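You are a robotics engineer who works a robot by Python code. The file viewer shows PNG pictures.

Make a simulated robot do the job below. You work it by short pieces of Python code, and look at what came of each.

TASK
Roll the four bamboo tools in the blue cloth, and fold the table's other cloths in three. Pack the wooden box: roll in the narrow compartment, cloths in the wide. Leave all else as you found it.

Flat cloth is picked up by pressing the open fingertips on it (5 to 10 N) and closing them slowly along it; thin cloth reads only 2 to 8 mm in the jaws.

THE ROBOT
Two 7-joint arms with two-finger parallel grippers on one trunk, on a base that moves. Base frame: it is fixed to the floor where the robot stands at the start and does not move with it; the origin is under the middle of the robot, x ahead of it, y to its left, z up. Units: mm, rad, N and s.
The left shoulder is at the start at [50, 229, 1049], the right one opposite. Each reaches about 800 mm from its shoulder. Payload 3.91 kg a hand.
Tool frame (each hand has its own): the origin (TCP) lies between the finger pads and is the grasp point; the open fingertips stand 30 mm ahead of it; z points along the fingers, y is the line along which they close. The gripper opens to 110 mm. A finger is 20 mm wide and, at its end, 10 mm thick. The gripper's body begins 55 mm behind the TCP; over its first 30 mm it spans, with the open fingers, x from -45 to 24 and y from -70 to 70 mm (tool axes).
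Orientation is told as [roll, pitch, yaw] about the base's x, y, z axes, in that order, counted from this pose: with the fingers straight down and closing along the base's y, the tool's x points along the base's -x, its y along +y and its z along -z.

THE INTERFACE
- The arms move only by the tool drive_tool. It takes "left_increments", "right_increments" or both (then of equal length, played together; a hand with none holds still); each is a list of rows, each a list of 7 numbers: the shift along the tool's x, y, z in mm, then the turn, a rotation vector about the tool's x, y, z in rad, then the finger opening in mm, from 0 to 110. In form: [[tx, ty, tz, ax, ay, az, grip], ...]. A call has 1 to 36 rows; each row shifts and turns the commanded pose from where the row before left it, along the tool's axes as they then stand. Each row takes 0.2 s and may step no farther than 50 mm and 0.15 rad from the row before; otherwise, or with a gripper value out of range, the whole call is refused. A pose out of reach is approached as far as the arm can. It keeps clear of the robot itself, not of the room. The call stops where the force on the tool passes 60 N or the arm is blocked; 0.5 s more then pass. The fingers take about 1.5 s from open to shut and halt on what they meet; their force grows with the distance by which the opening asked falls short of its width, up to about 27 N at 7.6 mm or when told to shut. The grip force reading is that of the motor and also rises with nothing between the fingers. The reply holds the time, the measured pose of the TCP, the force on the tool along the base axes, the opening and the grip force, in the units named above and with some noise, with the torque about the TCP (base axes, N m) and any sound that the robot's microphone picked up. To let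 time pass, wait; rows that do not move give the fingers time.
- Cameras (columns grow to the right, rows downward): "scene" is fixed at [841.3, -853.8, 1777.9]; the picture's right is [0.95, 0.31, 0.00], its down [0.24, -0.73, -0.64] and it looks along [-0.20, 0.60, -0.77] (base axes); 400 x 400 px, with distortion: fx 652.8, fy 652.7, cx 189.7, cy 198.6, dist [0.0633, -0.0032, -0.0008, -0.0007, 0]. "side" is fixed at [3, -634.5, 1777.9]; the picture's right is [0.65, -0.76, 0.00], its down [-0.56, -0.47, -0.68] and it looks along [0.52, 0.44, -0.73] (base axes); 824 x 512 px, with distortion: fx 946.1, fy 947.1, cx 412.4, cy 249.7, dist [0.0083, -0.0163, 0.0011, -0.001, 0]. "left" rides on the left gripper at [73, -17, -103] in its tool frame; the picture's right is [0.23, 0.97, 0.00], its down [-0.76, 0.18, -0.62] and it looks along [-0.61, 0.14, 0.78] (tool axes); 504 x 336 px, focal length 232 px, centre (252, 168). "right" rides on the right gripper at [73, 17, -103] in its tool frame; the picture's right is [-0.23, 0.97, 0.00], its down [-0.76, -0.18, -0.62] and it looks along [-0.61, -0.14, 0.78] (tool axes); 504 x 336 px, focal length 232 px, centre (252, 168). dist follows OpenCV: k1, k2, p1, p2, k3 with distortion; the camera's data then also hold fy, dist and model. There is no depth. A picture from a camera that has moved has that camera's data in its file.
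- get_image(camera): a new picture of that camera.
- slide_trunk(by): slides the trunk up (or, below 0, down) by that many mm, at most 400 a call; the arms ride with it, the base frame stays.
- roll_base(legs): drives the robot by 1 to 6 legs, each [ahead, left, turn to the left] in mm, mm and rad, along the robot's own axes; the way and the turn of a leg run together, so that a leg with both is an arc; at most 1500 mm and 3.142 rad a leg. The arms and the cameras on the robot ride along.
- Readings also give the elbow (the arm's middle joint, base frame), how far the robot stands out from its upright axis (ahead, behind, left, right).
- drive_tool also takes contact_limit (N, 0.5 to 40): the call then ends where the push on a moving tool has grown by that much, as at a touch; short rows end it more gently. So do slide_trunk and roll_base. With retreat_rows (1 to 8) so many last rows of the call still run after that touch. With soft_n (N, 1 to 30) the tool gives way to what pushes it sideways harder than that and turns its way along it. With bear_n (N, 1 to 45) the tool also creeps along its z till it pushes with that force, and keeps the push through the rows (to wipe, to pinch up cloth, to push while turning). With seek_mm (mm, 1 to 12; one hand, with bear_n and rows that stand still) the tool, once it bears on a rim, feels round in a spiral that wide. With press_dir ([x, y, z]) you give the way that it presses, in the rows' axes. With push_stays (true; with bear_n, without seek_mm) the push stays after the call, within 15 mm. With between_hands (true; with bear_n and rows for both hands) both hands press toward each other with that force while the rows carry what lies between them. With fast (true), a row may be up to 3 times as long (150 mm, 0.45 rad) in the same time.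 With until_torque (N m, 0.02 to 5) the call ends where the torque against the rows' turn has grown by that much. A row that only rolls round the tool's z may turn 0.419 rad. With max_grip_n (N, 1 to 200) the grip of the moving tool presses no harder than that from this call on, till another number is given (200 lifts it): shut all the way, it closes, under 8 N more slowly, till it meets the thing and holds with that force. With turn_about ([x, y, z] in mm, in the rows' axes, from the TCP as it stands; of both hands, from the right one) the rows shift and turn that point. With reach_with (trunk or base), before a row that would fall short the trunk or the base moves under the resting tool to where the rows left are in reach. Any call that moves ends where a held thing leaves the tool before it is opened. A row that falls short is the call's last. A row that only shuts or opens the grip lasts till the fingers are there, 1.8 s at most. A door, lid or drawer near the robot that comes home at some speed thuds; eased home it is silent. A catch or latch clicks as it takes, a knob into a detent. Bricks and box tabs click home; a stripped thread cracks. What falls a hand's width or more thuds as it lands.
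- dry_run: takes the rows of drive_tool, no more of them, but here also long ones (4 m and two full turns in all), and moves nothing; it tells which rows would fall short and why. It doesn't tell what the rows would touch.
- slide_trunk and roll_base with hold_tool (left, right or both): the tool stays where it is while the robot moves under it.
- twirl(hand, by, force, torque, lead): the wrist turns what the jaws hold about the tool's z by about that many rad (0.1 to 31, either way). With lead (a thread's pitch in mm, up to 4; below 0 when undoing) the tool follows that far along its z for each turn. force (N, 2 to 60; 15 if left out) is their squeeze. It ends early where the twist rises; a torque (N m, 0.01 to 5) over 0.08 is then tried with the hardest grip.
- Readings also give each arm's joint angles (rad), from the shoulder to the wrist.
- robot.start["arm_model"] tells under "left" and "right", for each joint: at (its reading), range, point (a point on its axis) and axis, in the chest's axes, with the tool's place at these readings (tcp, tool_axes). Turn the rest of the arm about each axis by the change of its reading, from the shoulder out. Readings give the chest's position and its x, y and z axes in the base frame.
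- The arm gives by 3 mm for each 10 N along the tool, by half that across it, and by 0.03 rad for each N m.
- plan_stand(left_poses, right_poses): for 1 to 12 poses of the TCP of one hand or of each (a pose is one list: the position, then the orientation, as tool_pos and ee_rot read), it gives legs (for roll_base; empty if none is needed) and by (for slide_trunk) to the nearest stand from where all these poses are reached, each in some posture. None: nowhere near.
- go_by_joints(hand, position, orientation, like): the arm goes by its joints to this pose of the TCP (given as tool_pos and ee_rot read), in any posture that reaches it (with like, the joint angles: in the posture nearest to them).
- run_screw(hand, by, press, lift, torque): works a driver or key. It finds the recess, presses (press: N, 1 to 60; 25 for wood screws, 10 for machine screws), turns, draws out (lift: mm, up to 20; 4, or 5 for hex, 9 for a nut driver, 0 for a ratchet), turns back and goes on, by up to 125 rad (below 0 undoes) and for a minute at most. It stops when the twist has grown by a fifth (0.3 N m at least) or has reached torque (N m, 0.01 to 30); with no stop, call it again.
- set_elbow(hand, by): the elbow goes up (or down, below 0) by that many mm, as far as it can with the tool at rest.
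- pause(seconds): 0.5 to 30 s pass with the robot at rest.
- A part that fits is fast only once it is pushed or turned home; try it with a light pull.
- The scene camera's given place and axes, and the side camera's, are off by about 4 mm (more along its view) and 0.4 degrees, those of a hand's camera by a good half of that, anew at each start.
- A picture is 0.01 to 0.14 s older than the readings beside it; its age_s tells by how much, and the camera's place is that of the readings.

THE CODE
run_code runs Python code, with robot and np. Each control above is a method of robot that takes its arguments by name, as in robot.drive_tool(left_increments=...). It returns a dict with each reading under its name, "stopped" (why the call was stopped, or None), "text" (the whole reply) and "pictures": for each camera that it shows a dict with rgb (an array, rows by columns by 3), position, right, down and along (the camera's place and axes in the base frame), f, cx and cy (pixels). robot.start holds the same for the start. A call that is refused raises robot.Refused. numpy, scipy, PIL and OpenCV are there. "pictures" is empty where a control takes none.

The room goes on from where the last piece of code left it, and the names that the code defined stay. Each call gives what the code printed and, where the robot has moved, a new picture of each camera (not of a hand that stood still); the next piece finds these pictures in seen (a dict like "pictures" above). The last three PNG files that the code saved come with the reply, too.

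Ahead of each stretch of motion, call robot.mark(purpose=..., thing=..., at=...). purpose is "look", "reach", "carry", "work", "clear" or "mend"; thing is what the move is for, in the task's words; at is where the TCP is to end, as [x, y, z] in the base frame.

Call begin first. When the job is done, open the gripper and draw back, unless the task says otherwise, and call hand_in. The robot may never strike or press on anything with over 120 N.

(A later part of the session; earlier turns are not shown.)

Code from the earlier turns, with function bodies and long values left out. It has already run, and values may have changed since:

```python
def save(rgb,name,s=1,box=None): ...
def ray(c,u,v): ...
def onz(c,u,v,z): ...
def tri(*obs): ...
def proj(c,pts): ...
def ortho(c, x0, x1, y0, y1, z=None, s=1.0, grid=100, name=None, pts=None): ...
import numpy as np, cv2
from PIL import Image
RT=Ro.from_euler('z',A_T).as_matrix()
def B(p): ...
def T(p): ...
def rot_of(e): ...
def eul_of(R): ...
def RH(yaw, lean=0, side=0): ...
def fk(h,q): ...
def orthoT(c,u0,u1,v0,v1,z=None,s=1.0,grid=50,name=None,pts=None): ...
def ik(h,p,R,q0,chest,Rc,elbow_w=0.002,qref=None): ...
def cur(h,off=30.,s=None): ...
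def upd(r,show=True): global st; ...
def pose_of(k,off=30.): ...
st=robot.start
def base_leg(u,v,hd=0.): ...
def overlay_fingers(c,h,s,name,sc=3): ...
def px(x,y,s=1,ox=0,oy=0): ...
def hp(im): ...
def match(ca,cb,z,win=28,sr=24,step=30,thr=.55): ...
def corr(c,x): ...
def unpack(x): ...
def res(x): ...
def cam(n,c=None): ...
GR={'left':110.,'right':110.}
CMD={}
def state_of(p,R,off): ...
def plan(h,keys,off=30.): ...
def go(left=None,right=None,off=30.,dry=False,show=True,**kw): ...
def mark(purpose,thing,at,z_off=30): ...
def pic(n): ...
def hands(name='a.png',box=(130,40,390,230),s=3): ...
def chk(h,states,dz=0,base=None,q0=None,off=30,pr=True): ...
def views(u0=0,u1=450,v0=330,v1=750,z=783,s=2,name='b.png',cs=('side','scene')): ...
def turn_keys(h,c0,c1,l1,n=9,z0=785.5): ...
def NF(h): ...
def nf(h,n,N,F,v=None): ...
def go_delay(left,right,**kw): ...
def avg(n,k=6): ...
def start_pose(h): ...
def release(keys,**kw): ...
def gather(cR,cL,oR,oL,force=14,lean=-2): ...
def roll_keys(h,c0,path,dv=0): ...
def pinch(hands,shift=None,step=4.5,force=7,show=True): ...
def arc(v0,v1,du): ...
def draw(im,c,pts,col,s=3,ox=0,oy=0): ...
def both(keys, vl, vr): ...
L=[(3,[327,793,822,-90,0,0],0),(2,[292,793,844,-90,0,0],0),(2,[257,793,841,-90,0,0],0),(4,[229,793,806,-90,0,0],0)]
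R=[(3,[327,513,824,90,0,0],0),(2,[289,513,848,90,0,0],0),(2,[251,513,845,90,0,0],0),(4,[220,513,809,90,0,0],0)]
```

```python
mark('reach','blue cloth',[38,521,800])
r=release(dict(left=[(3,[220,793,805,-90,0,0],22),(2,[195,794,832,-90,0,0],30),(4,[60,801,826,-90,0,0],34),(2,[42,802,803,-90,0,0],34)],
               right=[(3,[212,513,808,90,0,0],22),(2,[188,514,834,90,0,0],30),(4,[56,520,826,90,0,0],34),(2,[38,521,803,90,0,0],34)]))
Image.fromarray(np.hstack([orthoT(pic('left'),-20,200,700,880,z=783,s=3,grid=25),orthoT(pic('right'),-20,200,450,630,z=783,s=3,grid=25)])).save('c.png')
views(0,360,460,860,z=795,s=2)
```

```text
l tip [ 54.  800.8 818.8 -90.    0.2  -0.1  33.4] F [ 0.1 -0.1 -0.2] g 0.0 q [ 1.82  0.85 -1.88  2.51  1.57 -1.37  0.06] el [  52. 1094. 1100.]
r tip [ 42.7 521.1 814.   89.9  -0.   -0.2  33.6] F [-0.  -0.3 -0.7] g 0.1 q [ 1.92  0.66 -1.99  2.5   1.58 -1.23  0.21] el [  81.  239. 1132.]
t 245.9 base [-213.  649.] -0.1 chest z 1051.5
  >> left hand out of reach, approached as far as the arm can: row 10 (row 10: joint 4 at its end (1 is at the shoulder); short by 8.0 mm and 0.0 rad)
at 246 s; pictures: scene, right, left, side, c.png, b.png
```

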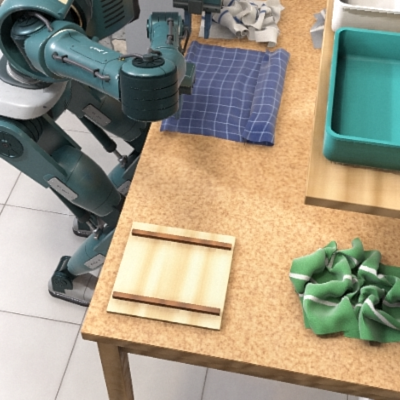

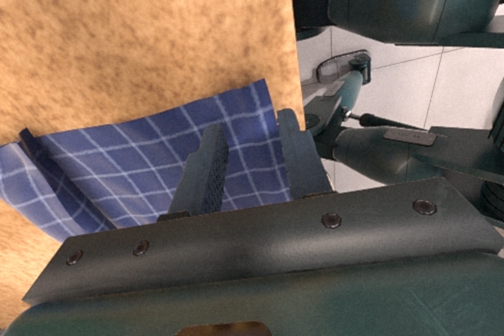

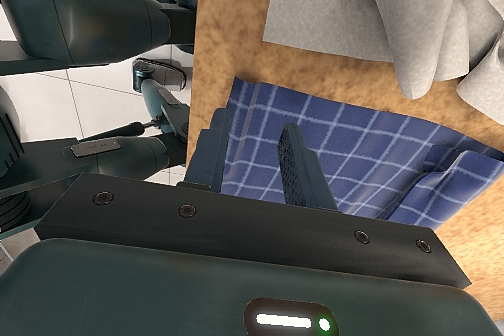

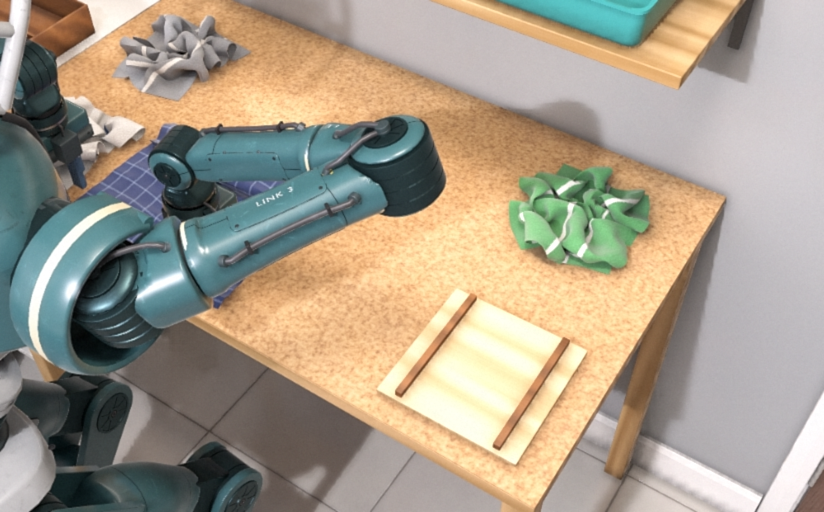

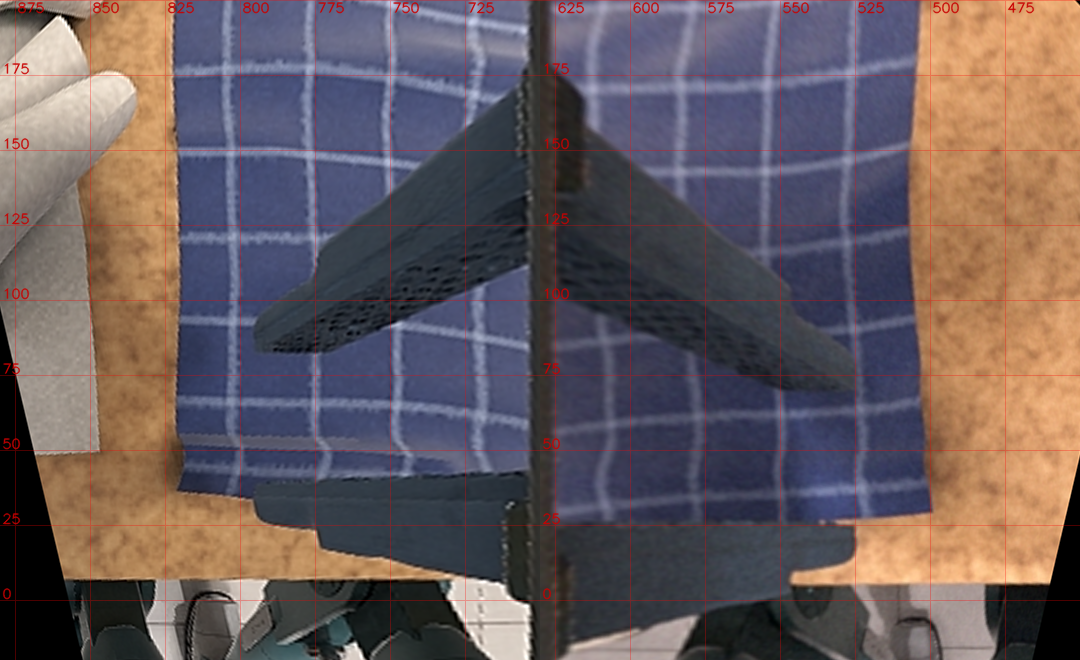

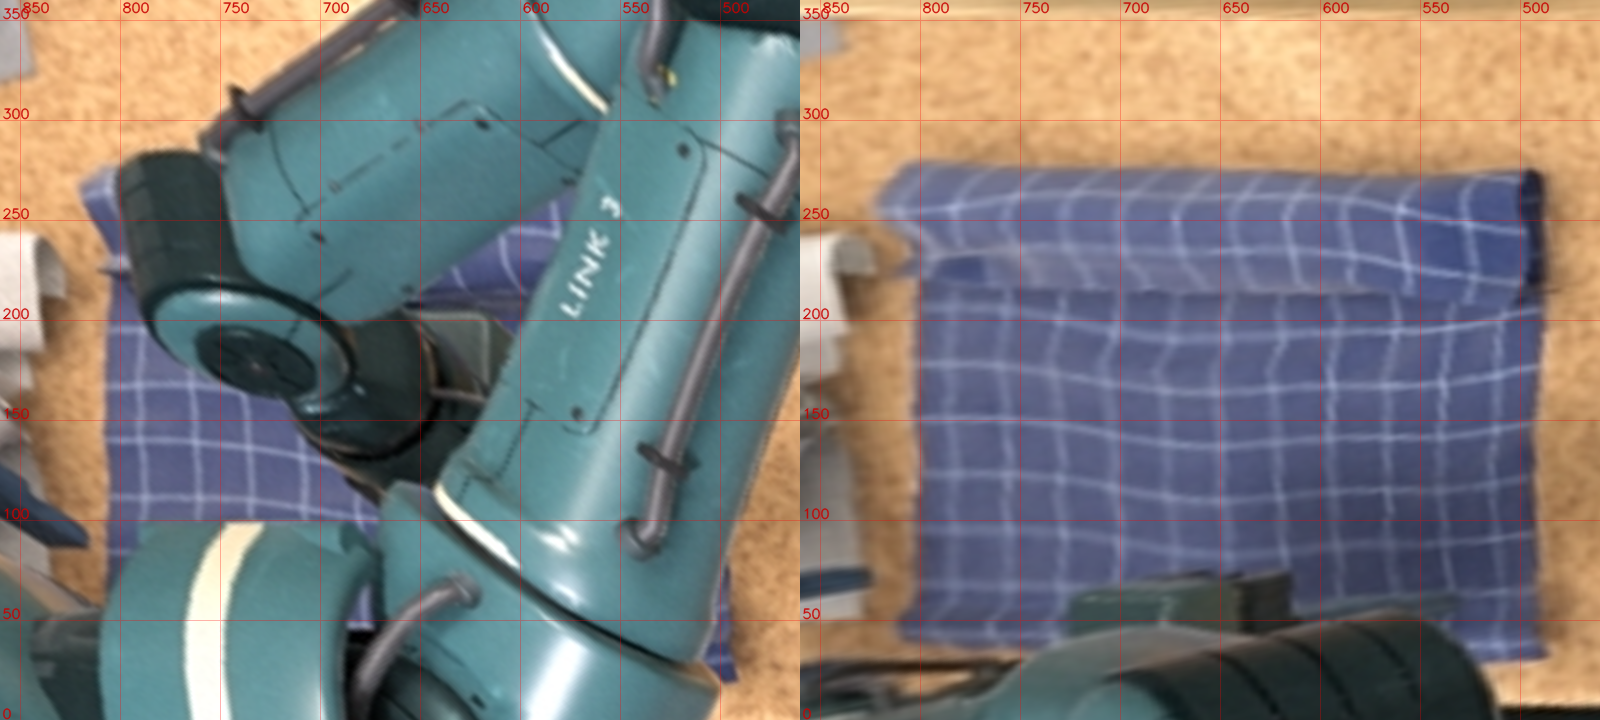

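```python
print(st['trunk travel'])
for dz in (0,40,60):
    chk('left',[[47,803,783,-90,0,0],[440,803,800,-90,-20,0]],dz=dz);chk('right',[[39,519,783,90,0,0],[440,519,800,90,-20,0]],dz=dz)
```

```text
Traceback (most recent call last):
  File "code87", line 1, in <module>
    print(st['trunk travel'])
          ~~^^^^^^^^^^^^^^^^
KeyError: 'trunk travel'
at 246 s; pictures: none, as the robot has not moved
```

```python
print(st['text'])
for dz in (0,40,60):
    chk('left',[[47,803,783,-90,0,0],[440,803,800,-90,-20,0]],dz=dz);chk('right',[[39,519,783,90,0,0],[440,519,800,90,-20,0]],dz=dz)
```

```text
clock: 245.9
left_tool_pos: [447.5, 400.0, 848.8]
left_ee_rot: [-0.003, 0.002, -1.442]
left_wrist_force: [0.1, -0.1, -0.2]
left_ft_torque: [0.01, 0.02, 0.01]
left_opening: 33.4
left_gripper_force: 0.0
left_joint angles: [1.822, 0.853, -1.885, 2.512, 1.573, -1.368, 0.061]
left_elbow: [407.9, 690.9, 1100.0]
left hand out of reach, approached as far as the arm can: row 10 (row 10: joint 4 at its end (1 is at the shoulder); short by 8.0 mm and 0.0 rad)
right_tool_pos: [472.2, 121.2, 844.0]
right_ee_rot: [0.0, -0.003, 1.698]
right_wrist_force: [0.0, -0.3, -0.7]
right_ft_torque: [0.04, 0.01, 0.0]
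right_opening: 33.6
right_gripper_force: 0.1
right_joint angles: [1.922, 0.665, -1.986, 2.505, 1.581, -1.234, 0.209]
right_elbow: [547.0, -154.0, 1132.0]
left joints allow a turn about the tool's z of: [2.967, -2.967]
right joints allow a turn about the tool's z of: [2.793, -3.142]
trunk travel left (down, up): [-271.0, 232.0]
robot x, y, heading: [202.1, 215.1, 0.127]
stands out: [350.0, 300.0, 520.0, 480.0]
chest position: [205.2, 211.4, 1051.5]
chest axes: [[0.9918, 0.1278, 0.0], [-0.1278, 0.9918, -0.0001], [0.0, 0.0001, 1.0]]
l [47, 803, 783, -90, 0, 0] [ 1.74  0.84 -1.97  2.5   1.43 -1.32  0.09] err 2.7 0.013 el [  60. 1091. 1081.]
l [440, 803, 800, -90, -20, 0] [ 1.64  0.42 -1.86  1.16  1.48 -1.11 -0.77] err 0.1 0.0 el [ 131.  982. 1066.]
r [39, 519, 783, 90, 0, 0] [ 1.84  0.64 -2.06  2.5   1.44 -1.21  0.26] err 0.0 0.0 el [  91.  244. 1112.]
r [440, 519, 800, 90, -20, 0] [ 1.68  0.32 -1.94  1.12  1.55 -1.07 -0.72] err 0.1 0.0 el [ 138.  335. 1077.]
l [47, 803, 783, -90, 0, 0] [ 1.62  0.82 -2.04  2.48  1.25 -1.28  0.13] err 0.0 0.0 el [  64. 1089. 1094.]
l [440, 803, 800, -90, -20, 0] [ 1.56  0.4  -1.85  1.13  1.42 -1.06 -0.76] err 0.1 0.0 el [ 132.  978. 1082.]
r [39, 519, 783, 90, 0, 0] [ 1.73  0.62 -2.13  2.46  1.28 -1.18  0.29] err 0.0 0.0 el [ 100.  251. 1123.]
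r [440, 519, 800, 90, -20, 0] [ 1.6   0.31 -1.94  1.09  1.49 -1.02 -0.71] err 0.1 0.0 el [ 140.  339. 1093.]
l [47, 803, 783, -90, 0, 0] [ 1.57  0.81 -2.07  2.45  1.17 -1.26  0.13] err 0.0 0.0 el [  66. 1086. 1102.]
l [440, 803, 800, -90, -20, 0] [ 1.52  0.39 -1.85  1.11  1.4  -1.03 -0.76] err 0.1 0.0 el [ 133.  975. 1090.]
r [39, 519, 783, 90, 0, 0] [ 1.68  0.6  -2.16  2.43  1.21 -1.16  0.31] err 0.0 0.0 el [ 104.  253. 1128.]
r [440, 519, 800, 90, -20, 0] [ 1.56  0.3  -1.94  1.07  1.47 -1.   -0.71] err 0.1 0.0 el [ 141.  342. 1100.]
at 246 s; pictures: none, as the robot has not moved
```

```python
def pinch(hands,shift=None,step=4.5,force=7,show=True):
    a={};n=int(max(np.ceil((GR[h]-8)/step) for h in hands))
    for h in hands:
        R=rot_of(st[h+'_ee_rot']);d=np.zeros(3)
        if shift and h in shift: d=R.T@RT@np.r_[shift[h],0]/(n+1)
        gs=list(np.linspace(GR[h],8,n+1)[1:])+[0.]
        a[h+'_increments']=[[*map(float,d),0,0,0,float(g)] for g in gs]+[[0,0,0,0,0,0,0]]*3
        GR[h]=0.
    return upd(robot.drive_tool(**a,bear_n=force),show)
upd(robot.slide_trunk(by=55,hold_tool='both'));CMD.clear()
go(left=[(4,[47,803,791,-90,0,0],34)],right=[(4,[39,519,791,90,0,0],34)])
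hands('a.png')
```

```text
l tip [ 54.2 800.9 818.4 -90.    0.2  -0.1  33.4] F [-0.2  0.1 -0.4] g 0.1 q [ 1.69  0.82 -2.    2.48  1.35 -1.3   0.09] el [  64. 1089. 1124.]
r tip [ 43.4 520.8 813.3  90.    0.   -0.2  33.6] F [-0.5 -0.1 -0.7] g 0.1 q [ 1.79  0.62 -2.11  2.46  1.35 -1.18  0.27] el [  97.  249. 1152.]
t 247.4 base [-213.  649.] -0.1 chest z 1106.0
l tip [ 47.  802.9 791.4 -90.    0.2  -0.1  33.4] F [-0.2  0.1 -0.3] g 0.1 q [ 1.61  0.82 -2.05  2.47  1.23 -1.27  0.13] el [  66. 1088. 1106.]
r tip [ 39.1 519.3 791.3  90.   -0.1   0.3  33.6] F [-0.5 -0.1 -0.8] g 0.1 q [ 1.73  0.6  -2.15  2.45  1.26 -1.17  0.31] el [ 103.  255. 1136.]
t 248.5 base [-213.  649.] -0.1 chest z 1106.0
at 249 s; pictures: scene, right, left, side, a.png
```

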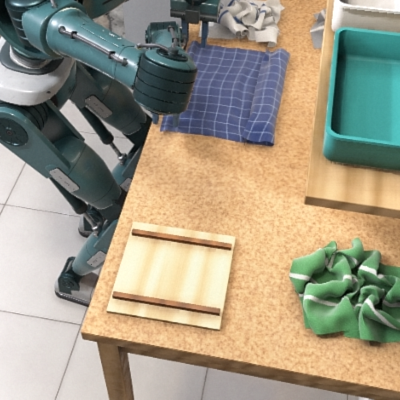

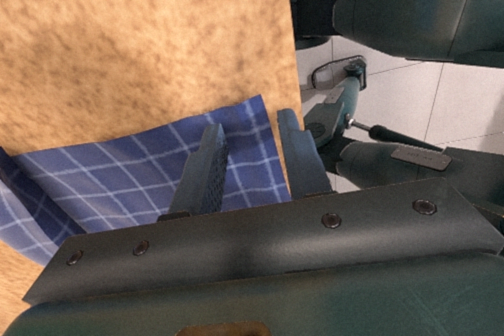

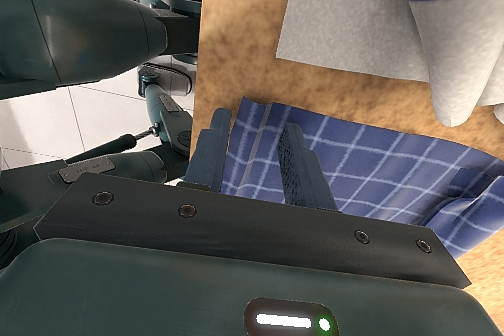

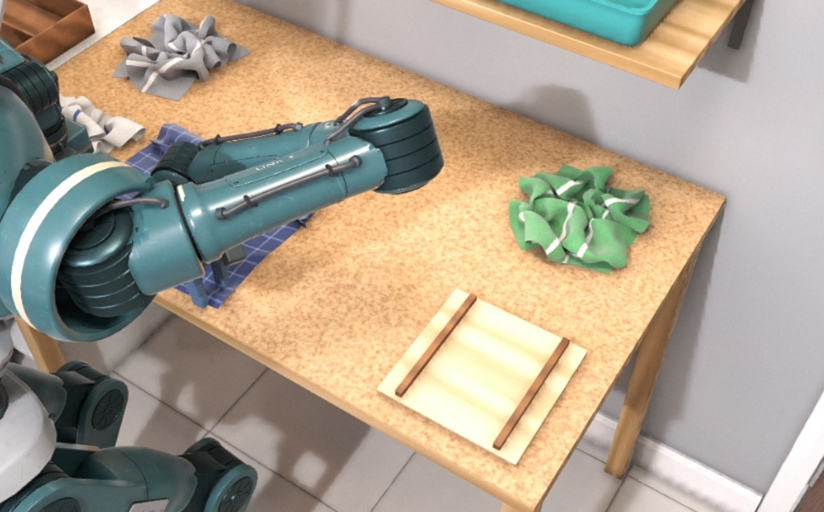

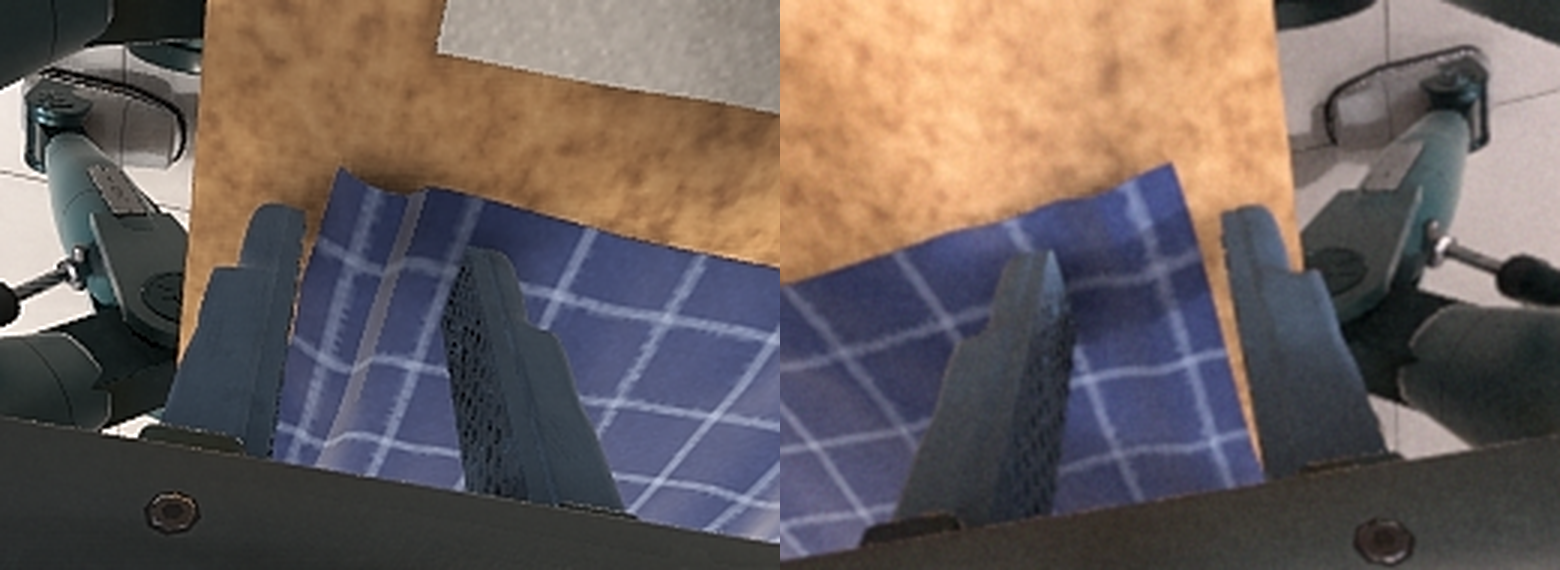

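```python
go(left=[(1,[47,803,786,-90,0,0],34),(2,None,34)],right=[(1,[39.5,519,786,90,0,0],34),(2,None,34)],bear_n=7,show=False)
pinch(['left','right'],shift={'left':(13,0),'right':(13,0)})
hands('a.png')
```

```text
l tip [ 59.1 802.9 782.5 -90.   -0.1  -0.1   2.1] F [-1.6  0.1  7.9] g 23.3 q [ 1.59  0.81 -2.05  2.42  1.22 -1.26  0.09] el [  66. 1086. 1102.]
r tip [ 51.3 518.7 781.4  90.   -0.1   0.1   6.5] F [-3.3  0.   8. ] g 25.0 q [ 1.71  0.61 -2.16  2.4   1.25 -1.15  0.26] el [ 103.  253. 1131.]
t 251.7 base [-213.  649.] -0.1 chest z 1106.1
at 252 s; pictures: scene, right, left, side, a.png
```

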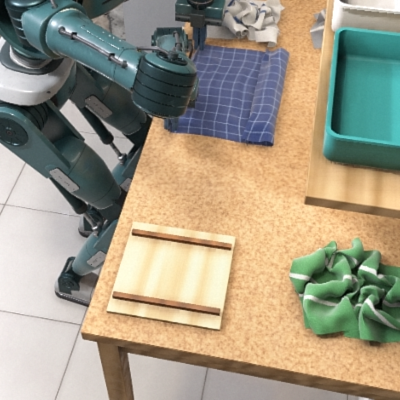

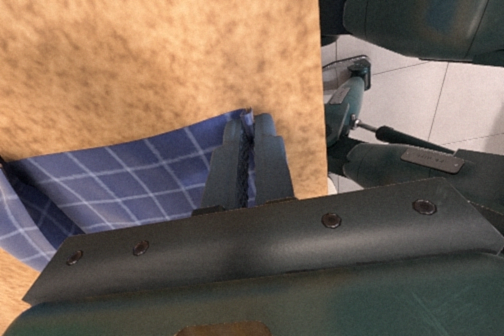

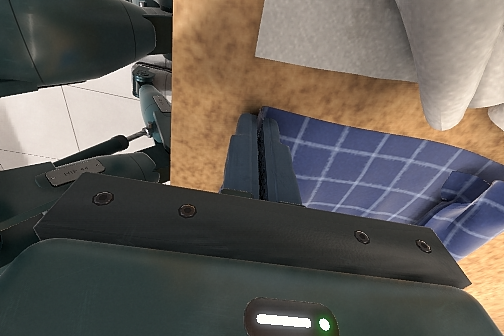

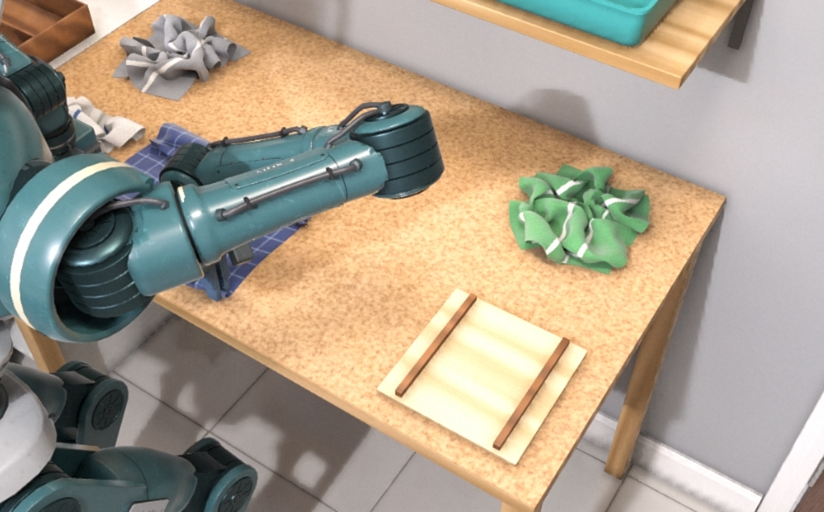

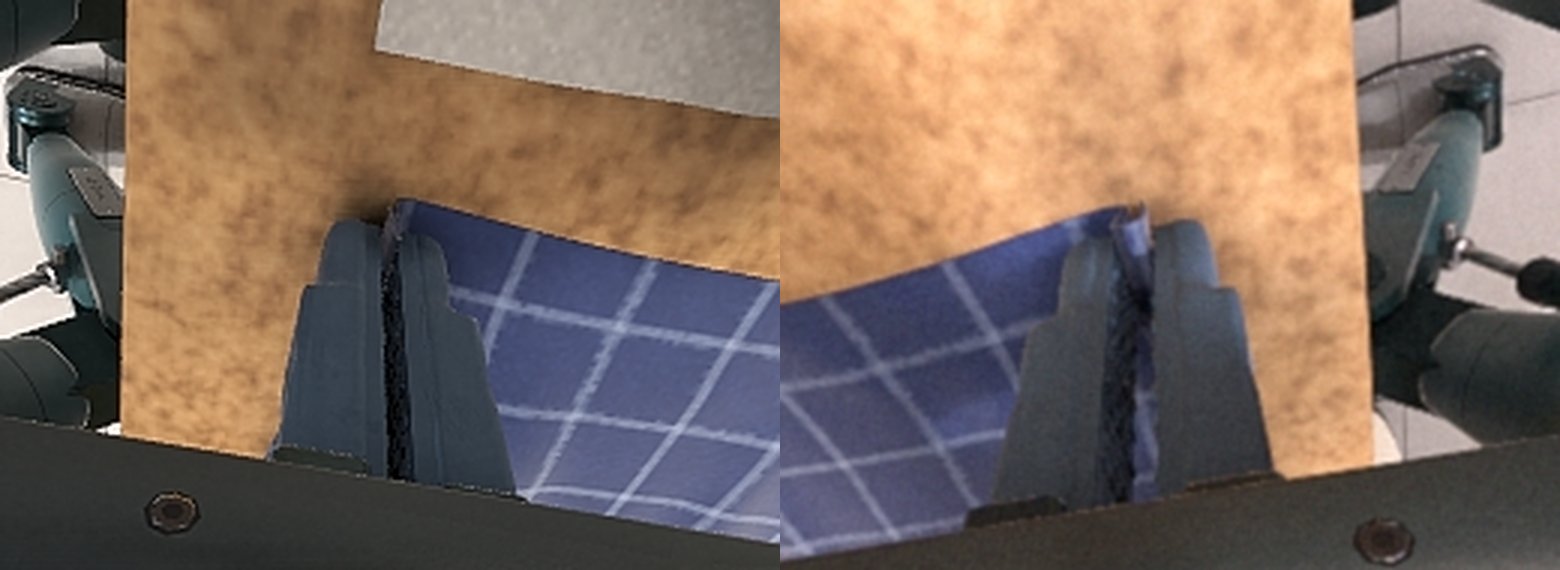

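```python
sL,sR=257,251
P_=[(3,-176,832,0),(3,-105,912,-2),(3,-22,946,-6),(3,48,903,-11),(5,127,799,-12)]
L=[(n,[sL+d+(3 if d>100 else 0),803,z,-90,l,0],0) for n,d,z,l in P_]
R=[(n,[sR+d,519,z,90,l,0],0) for n,d,z,l in P_]
r=go(left=L,right=R,dry=True)
if 'every row' in r['text']:
    mark('work','blue cloth',[sR+127,519,799])
    go(left=L,right=R)
    hands('a.png',box=(0,0,504,240),s=2)
    views(100,450,460,860,z=795,s=2)
```

```text
17 rows, max step 39.7 0.035
every row is in reach
l tip [387.8 803.  799.8 -90.1 -12.    0.    2.1] F [-0.2 -0.5 -0.2] g 23.3 q [ 1.56  0.46 -1.86  1.27  1.49 -1.15 -0.72] el [ 125.  995. 1097.]
r tip [378.7 518.6 799.3  90.1 -11.9   0.1   6.7] F [-0.6  0.1 -0.8] g 25.5 q [ 1.65  0.37 -2.    1.28  1.58 -1.08 -0.64] el [ 134.  319. 1118.]
t 255.5 base [-213.  649.] -0.1 chest z 1104.5
at 256 s; pictures: scene, right, left, side, b.png
```

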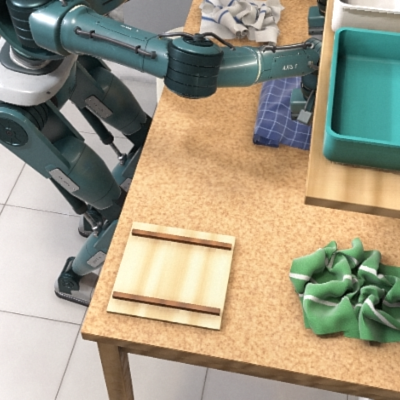

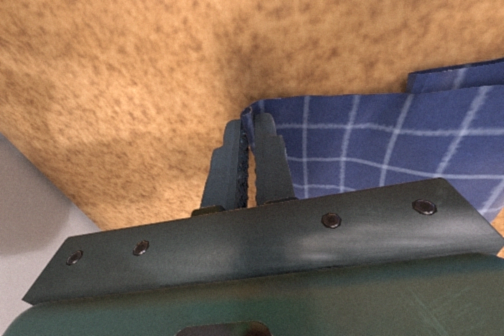

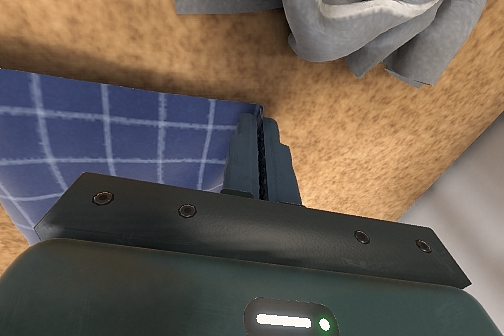

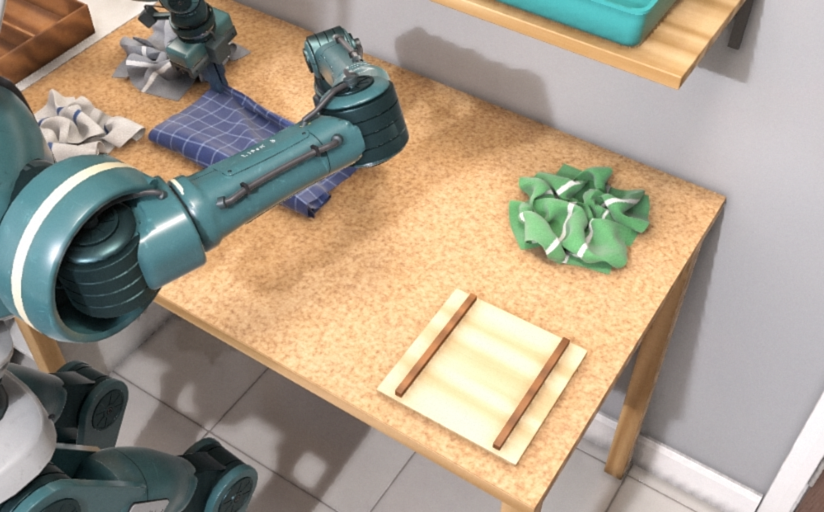

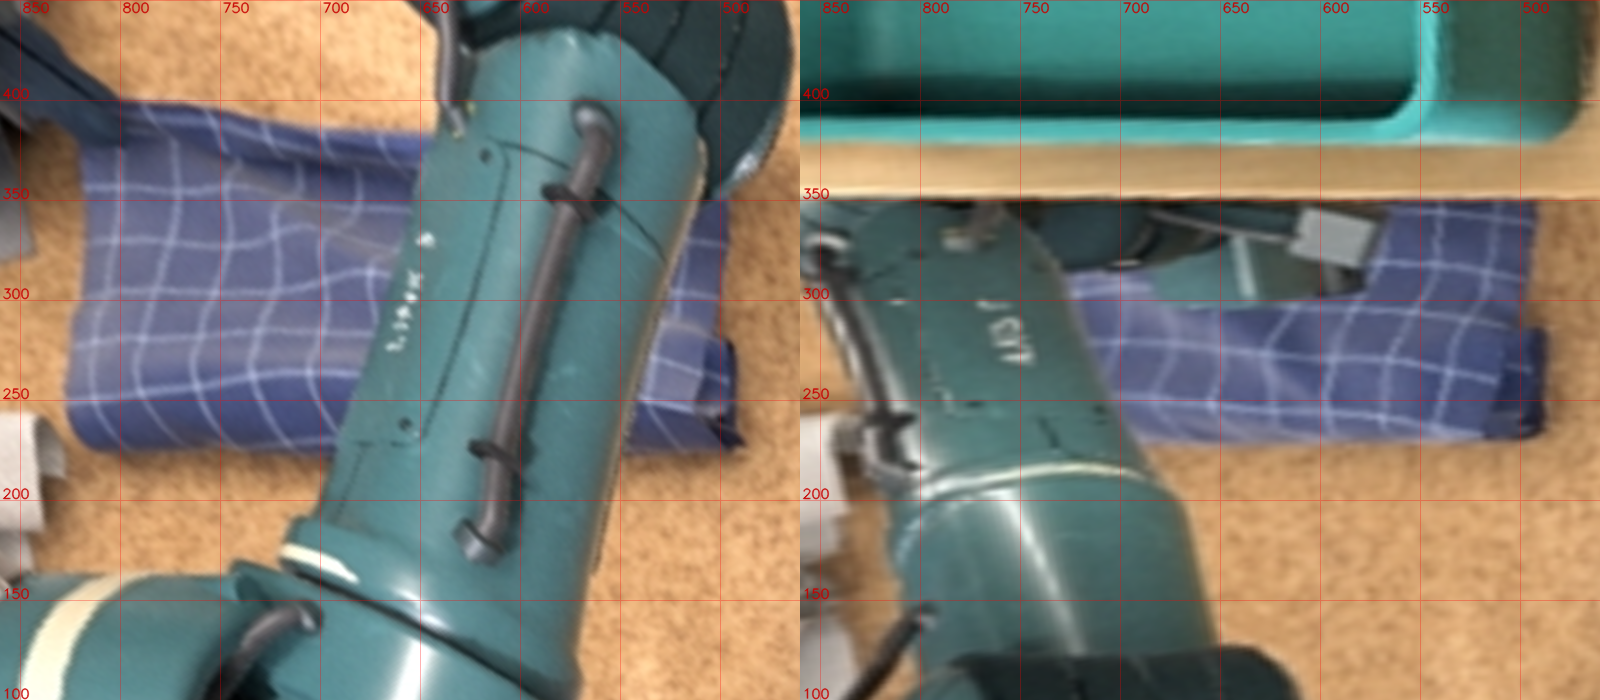

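```python
save(avg('scene',8)['rgb'],'a.png',12,box=(240,95,320,165))
save(avg('side',6)['rgb'],'b.png',8,box=(270,150,380,230))
```

```text
at 256 s; pictures: a.png, b.png
```

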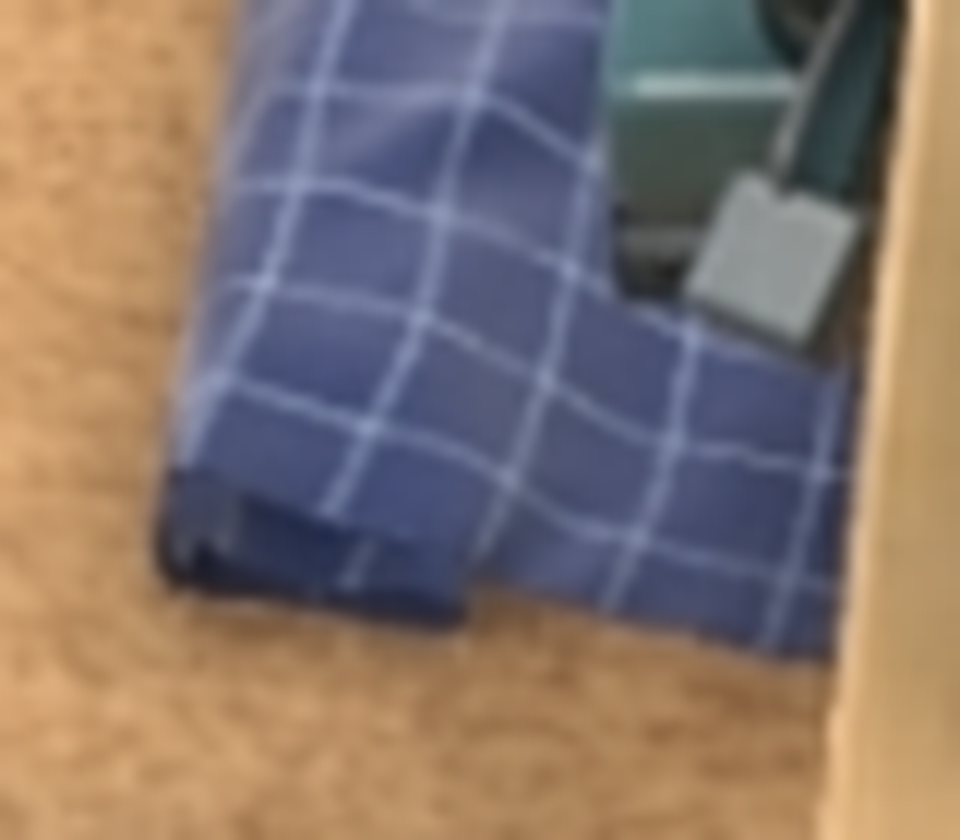

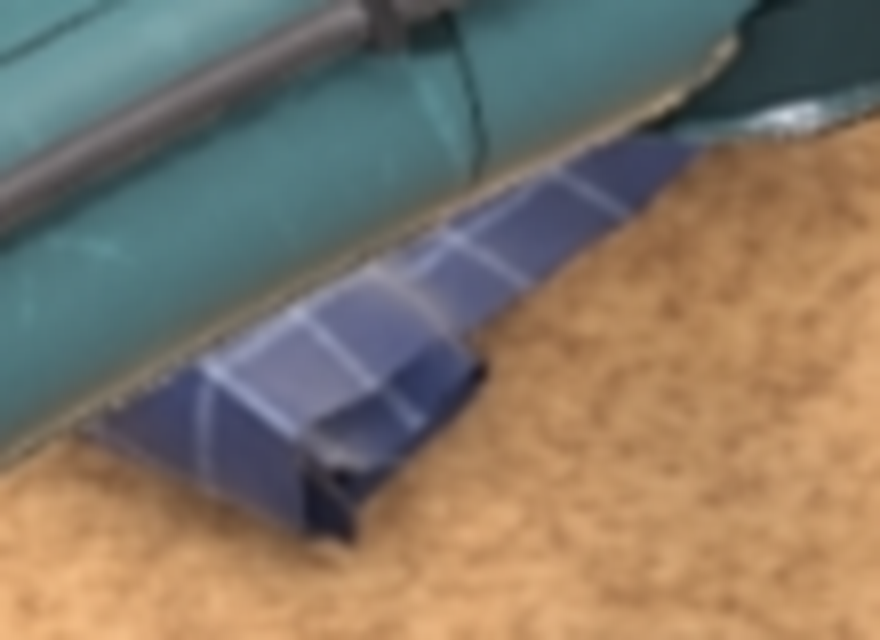

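```python
mark('reach','roll of blue cloth',[260,580,822])
r=release(dict(left=[(3,[397,803,800,-90,-12,0],26),(2,[392,800,830,-90,-10,0],44),(5,[275,748,836,-90,-1,0],80),(2,[262,742,826,-90,0,0],80)],
               right=[(3,[387,519,800,90,-12,0],28),(2,[384,522,830,90,-10,0],44),(5,[273,574,836,90,-1,0],80),(2,[261,580,826,90,0,0],80)]))
hands('a.png',box=(60,0,444,240),s=2)
Image.fromarray(np.hstack([orthoT(pic('left'),180,440,680,860,z=797,s=3,grid=25),orthoT(pic('right'),180,440,460,640,z=797,s=3,grid=25)])).save('c.png')
views(100,450,460,860,z=795,s=2)
```

```text
l tip [262.3 741.9 826.2 -90.   -0.2   0.1  79.8] F [0.4 0.3 0.2] g 0.1 q [ 1.64  0.48 -1.85  1.64  1.62 -1.31 -0.42] el [ 124.  999. 1120.]
r tip [260.8 579.9 825.8  89.9  -0.2   0.2  79.8] F [ 0.1 -0.2 -0.8] g 0.0 q [ 1.72  0.36 -1.95  1.59  1.7  -1.24 -0.38] el [ 134.  325. 1141.]
t 258.6 base [-213.  649.] -0.1 chest z 1105.5
at 259 s; pictures: scene, right, left, side, a.png, c.png, b.png
```

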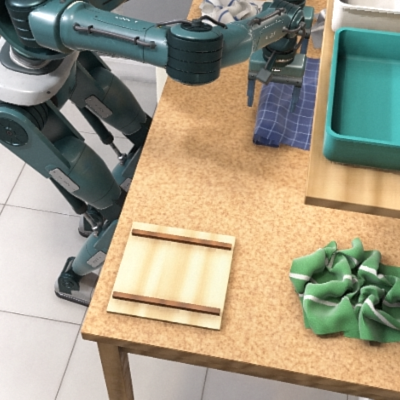

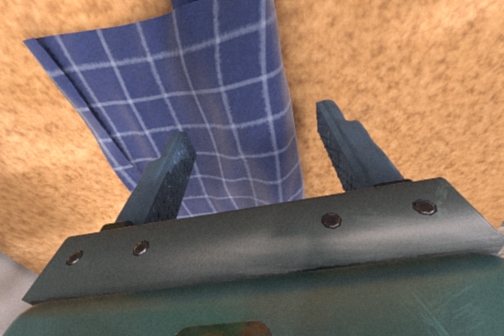

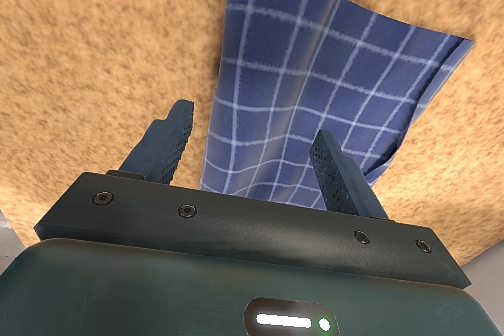

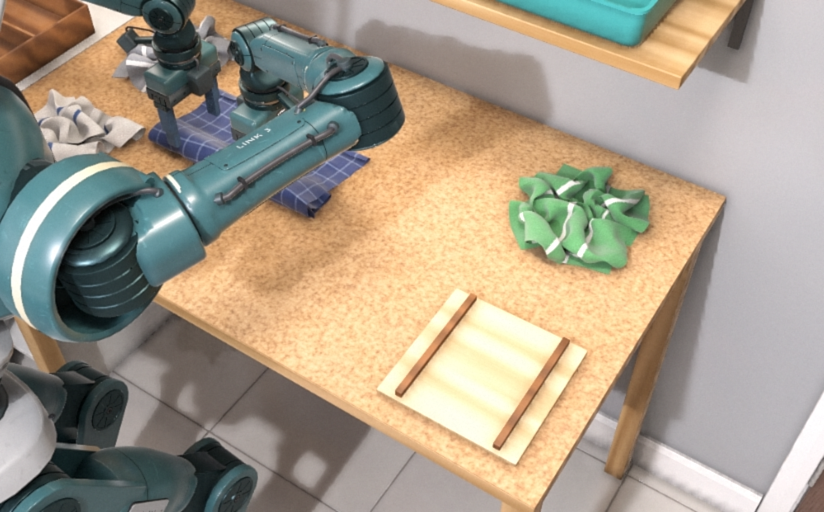

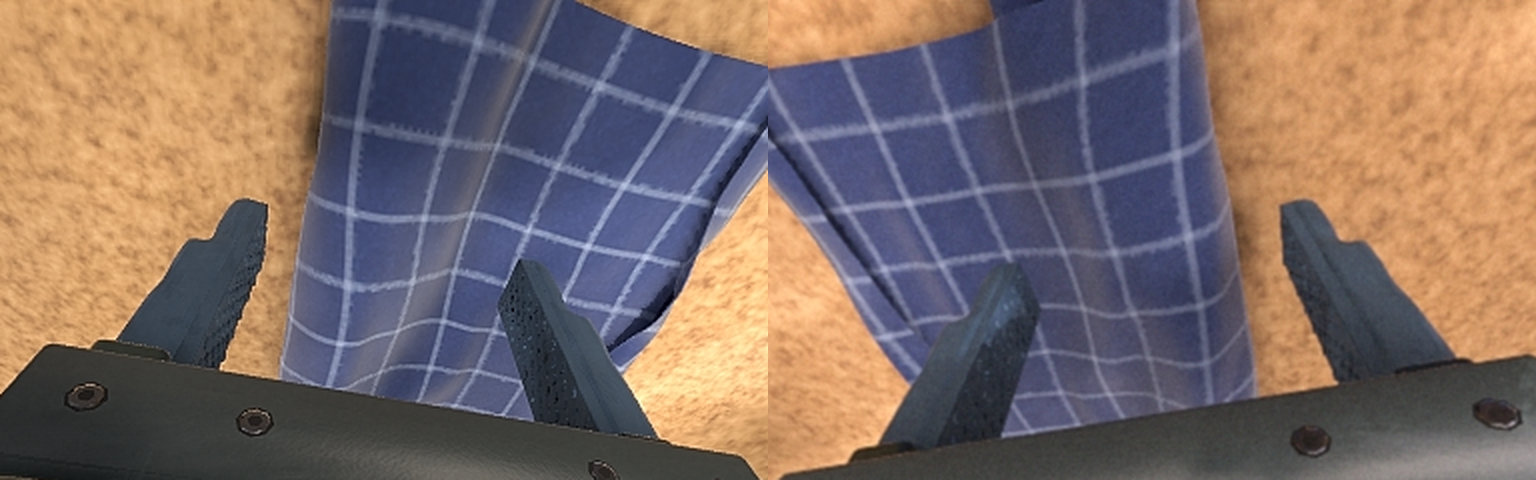

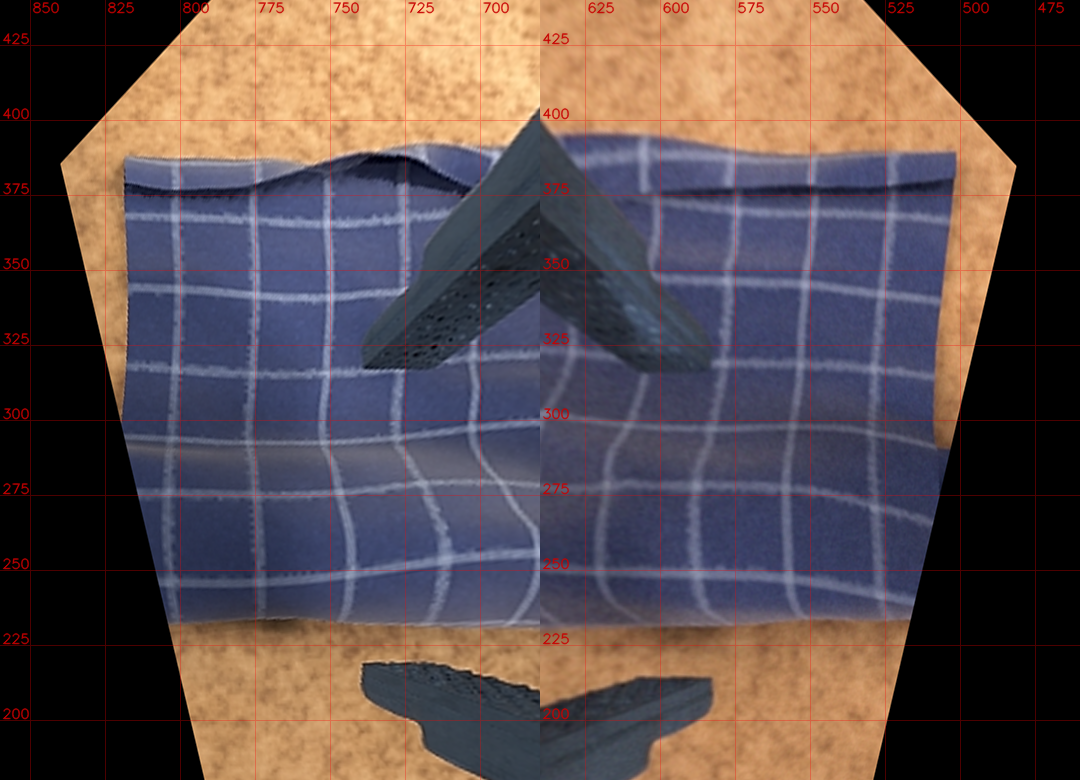

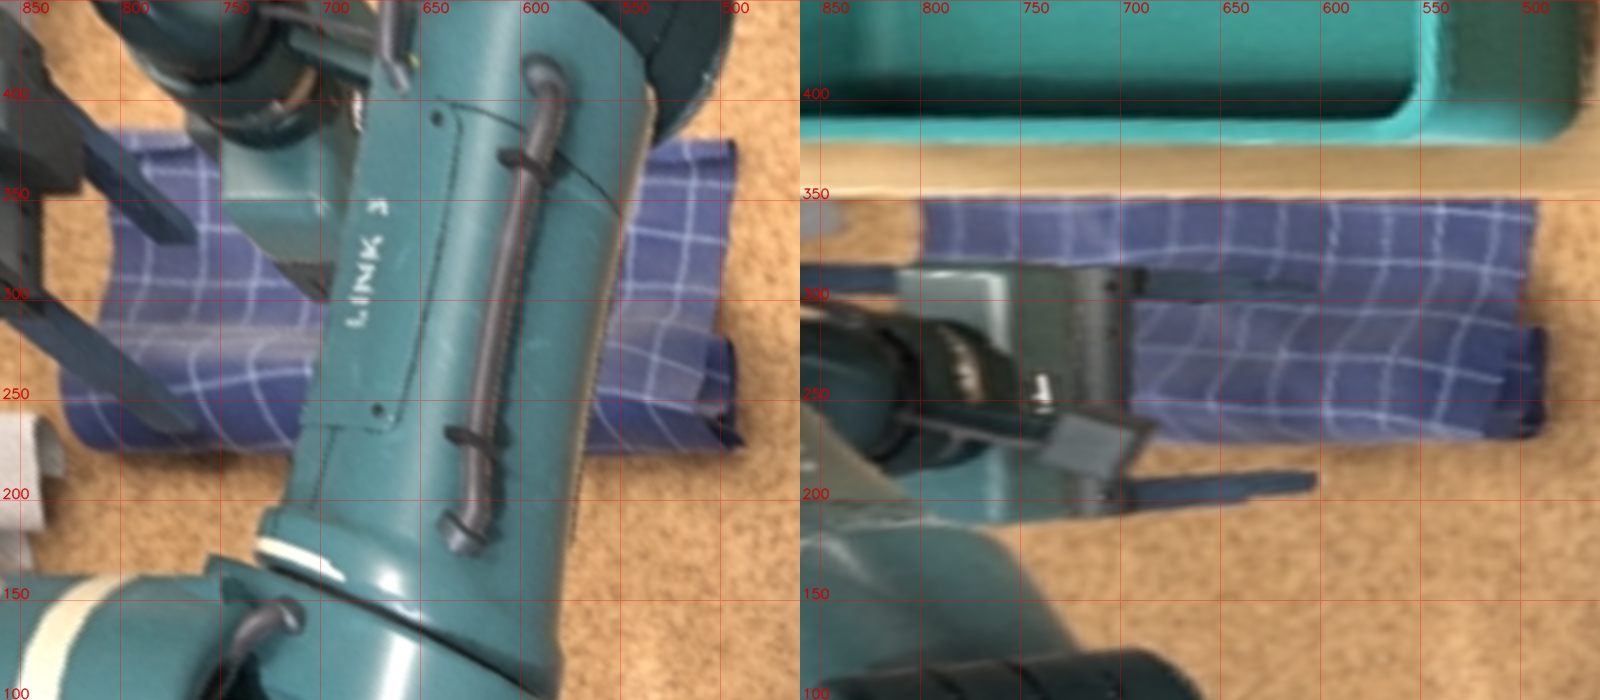

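```python
go(left=[(4,[262,742,786.5,-90,0,0],80)],right=[(4,[262.5,580,786.5,90,0,0],80)],show=False)
go(left=[(6,None,20),(3,None,0)],right=[(6,None,30),(3,None,0)],max_grip_n=14)
hands('a.png',box=(60,0,444,240),s=2)
views(100,450,460,860,z=795,s=2)
```

```text
l tip [264.  742.3 787.9 -90.4  -0.4  -0.1  21.6] F [5.  0.8 3.4] g 14.0 q [ 1.57  0.46 -1.88  1.6   1.55 -1.26 -0.43] el [ 126.  994. 1099.]
r tip [262.3 580.3 786.3  89.7   0.3   0.2  40.5] F [-0.6 -0.1 -0.3] g 13.5 q [ 1.65  0.33 -2.    1.54  1.66 -1.18 -0.39] el [ 138.  333. 1120.]
t 268.7 base [-213.  649.] -0.1 chest z 1106.0
at 270 s; pictures: scene, right, left, side, a.png, b.png
```

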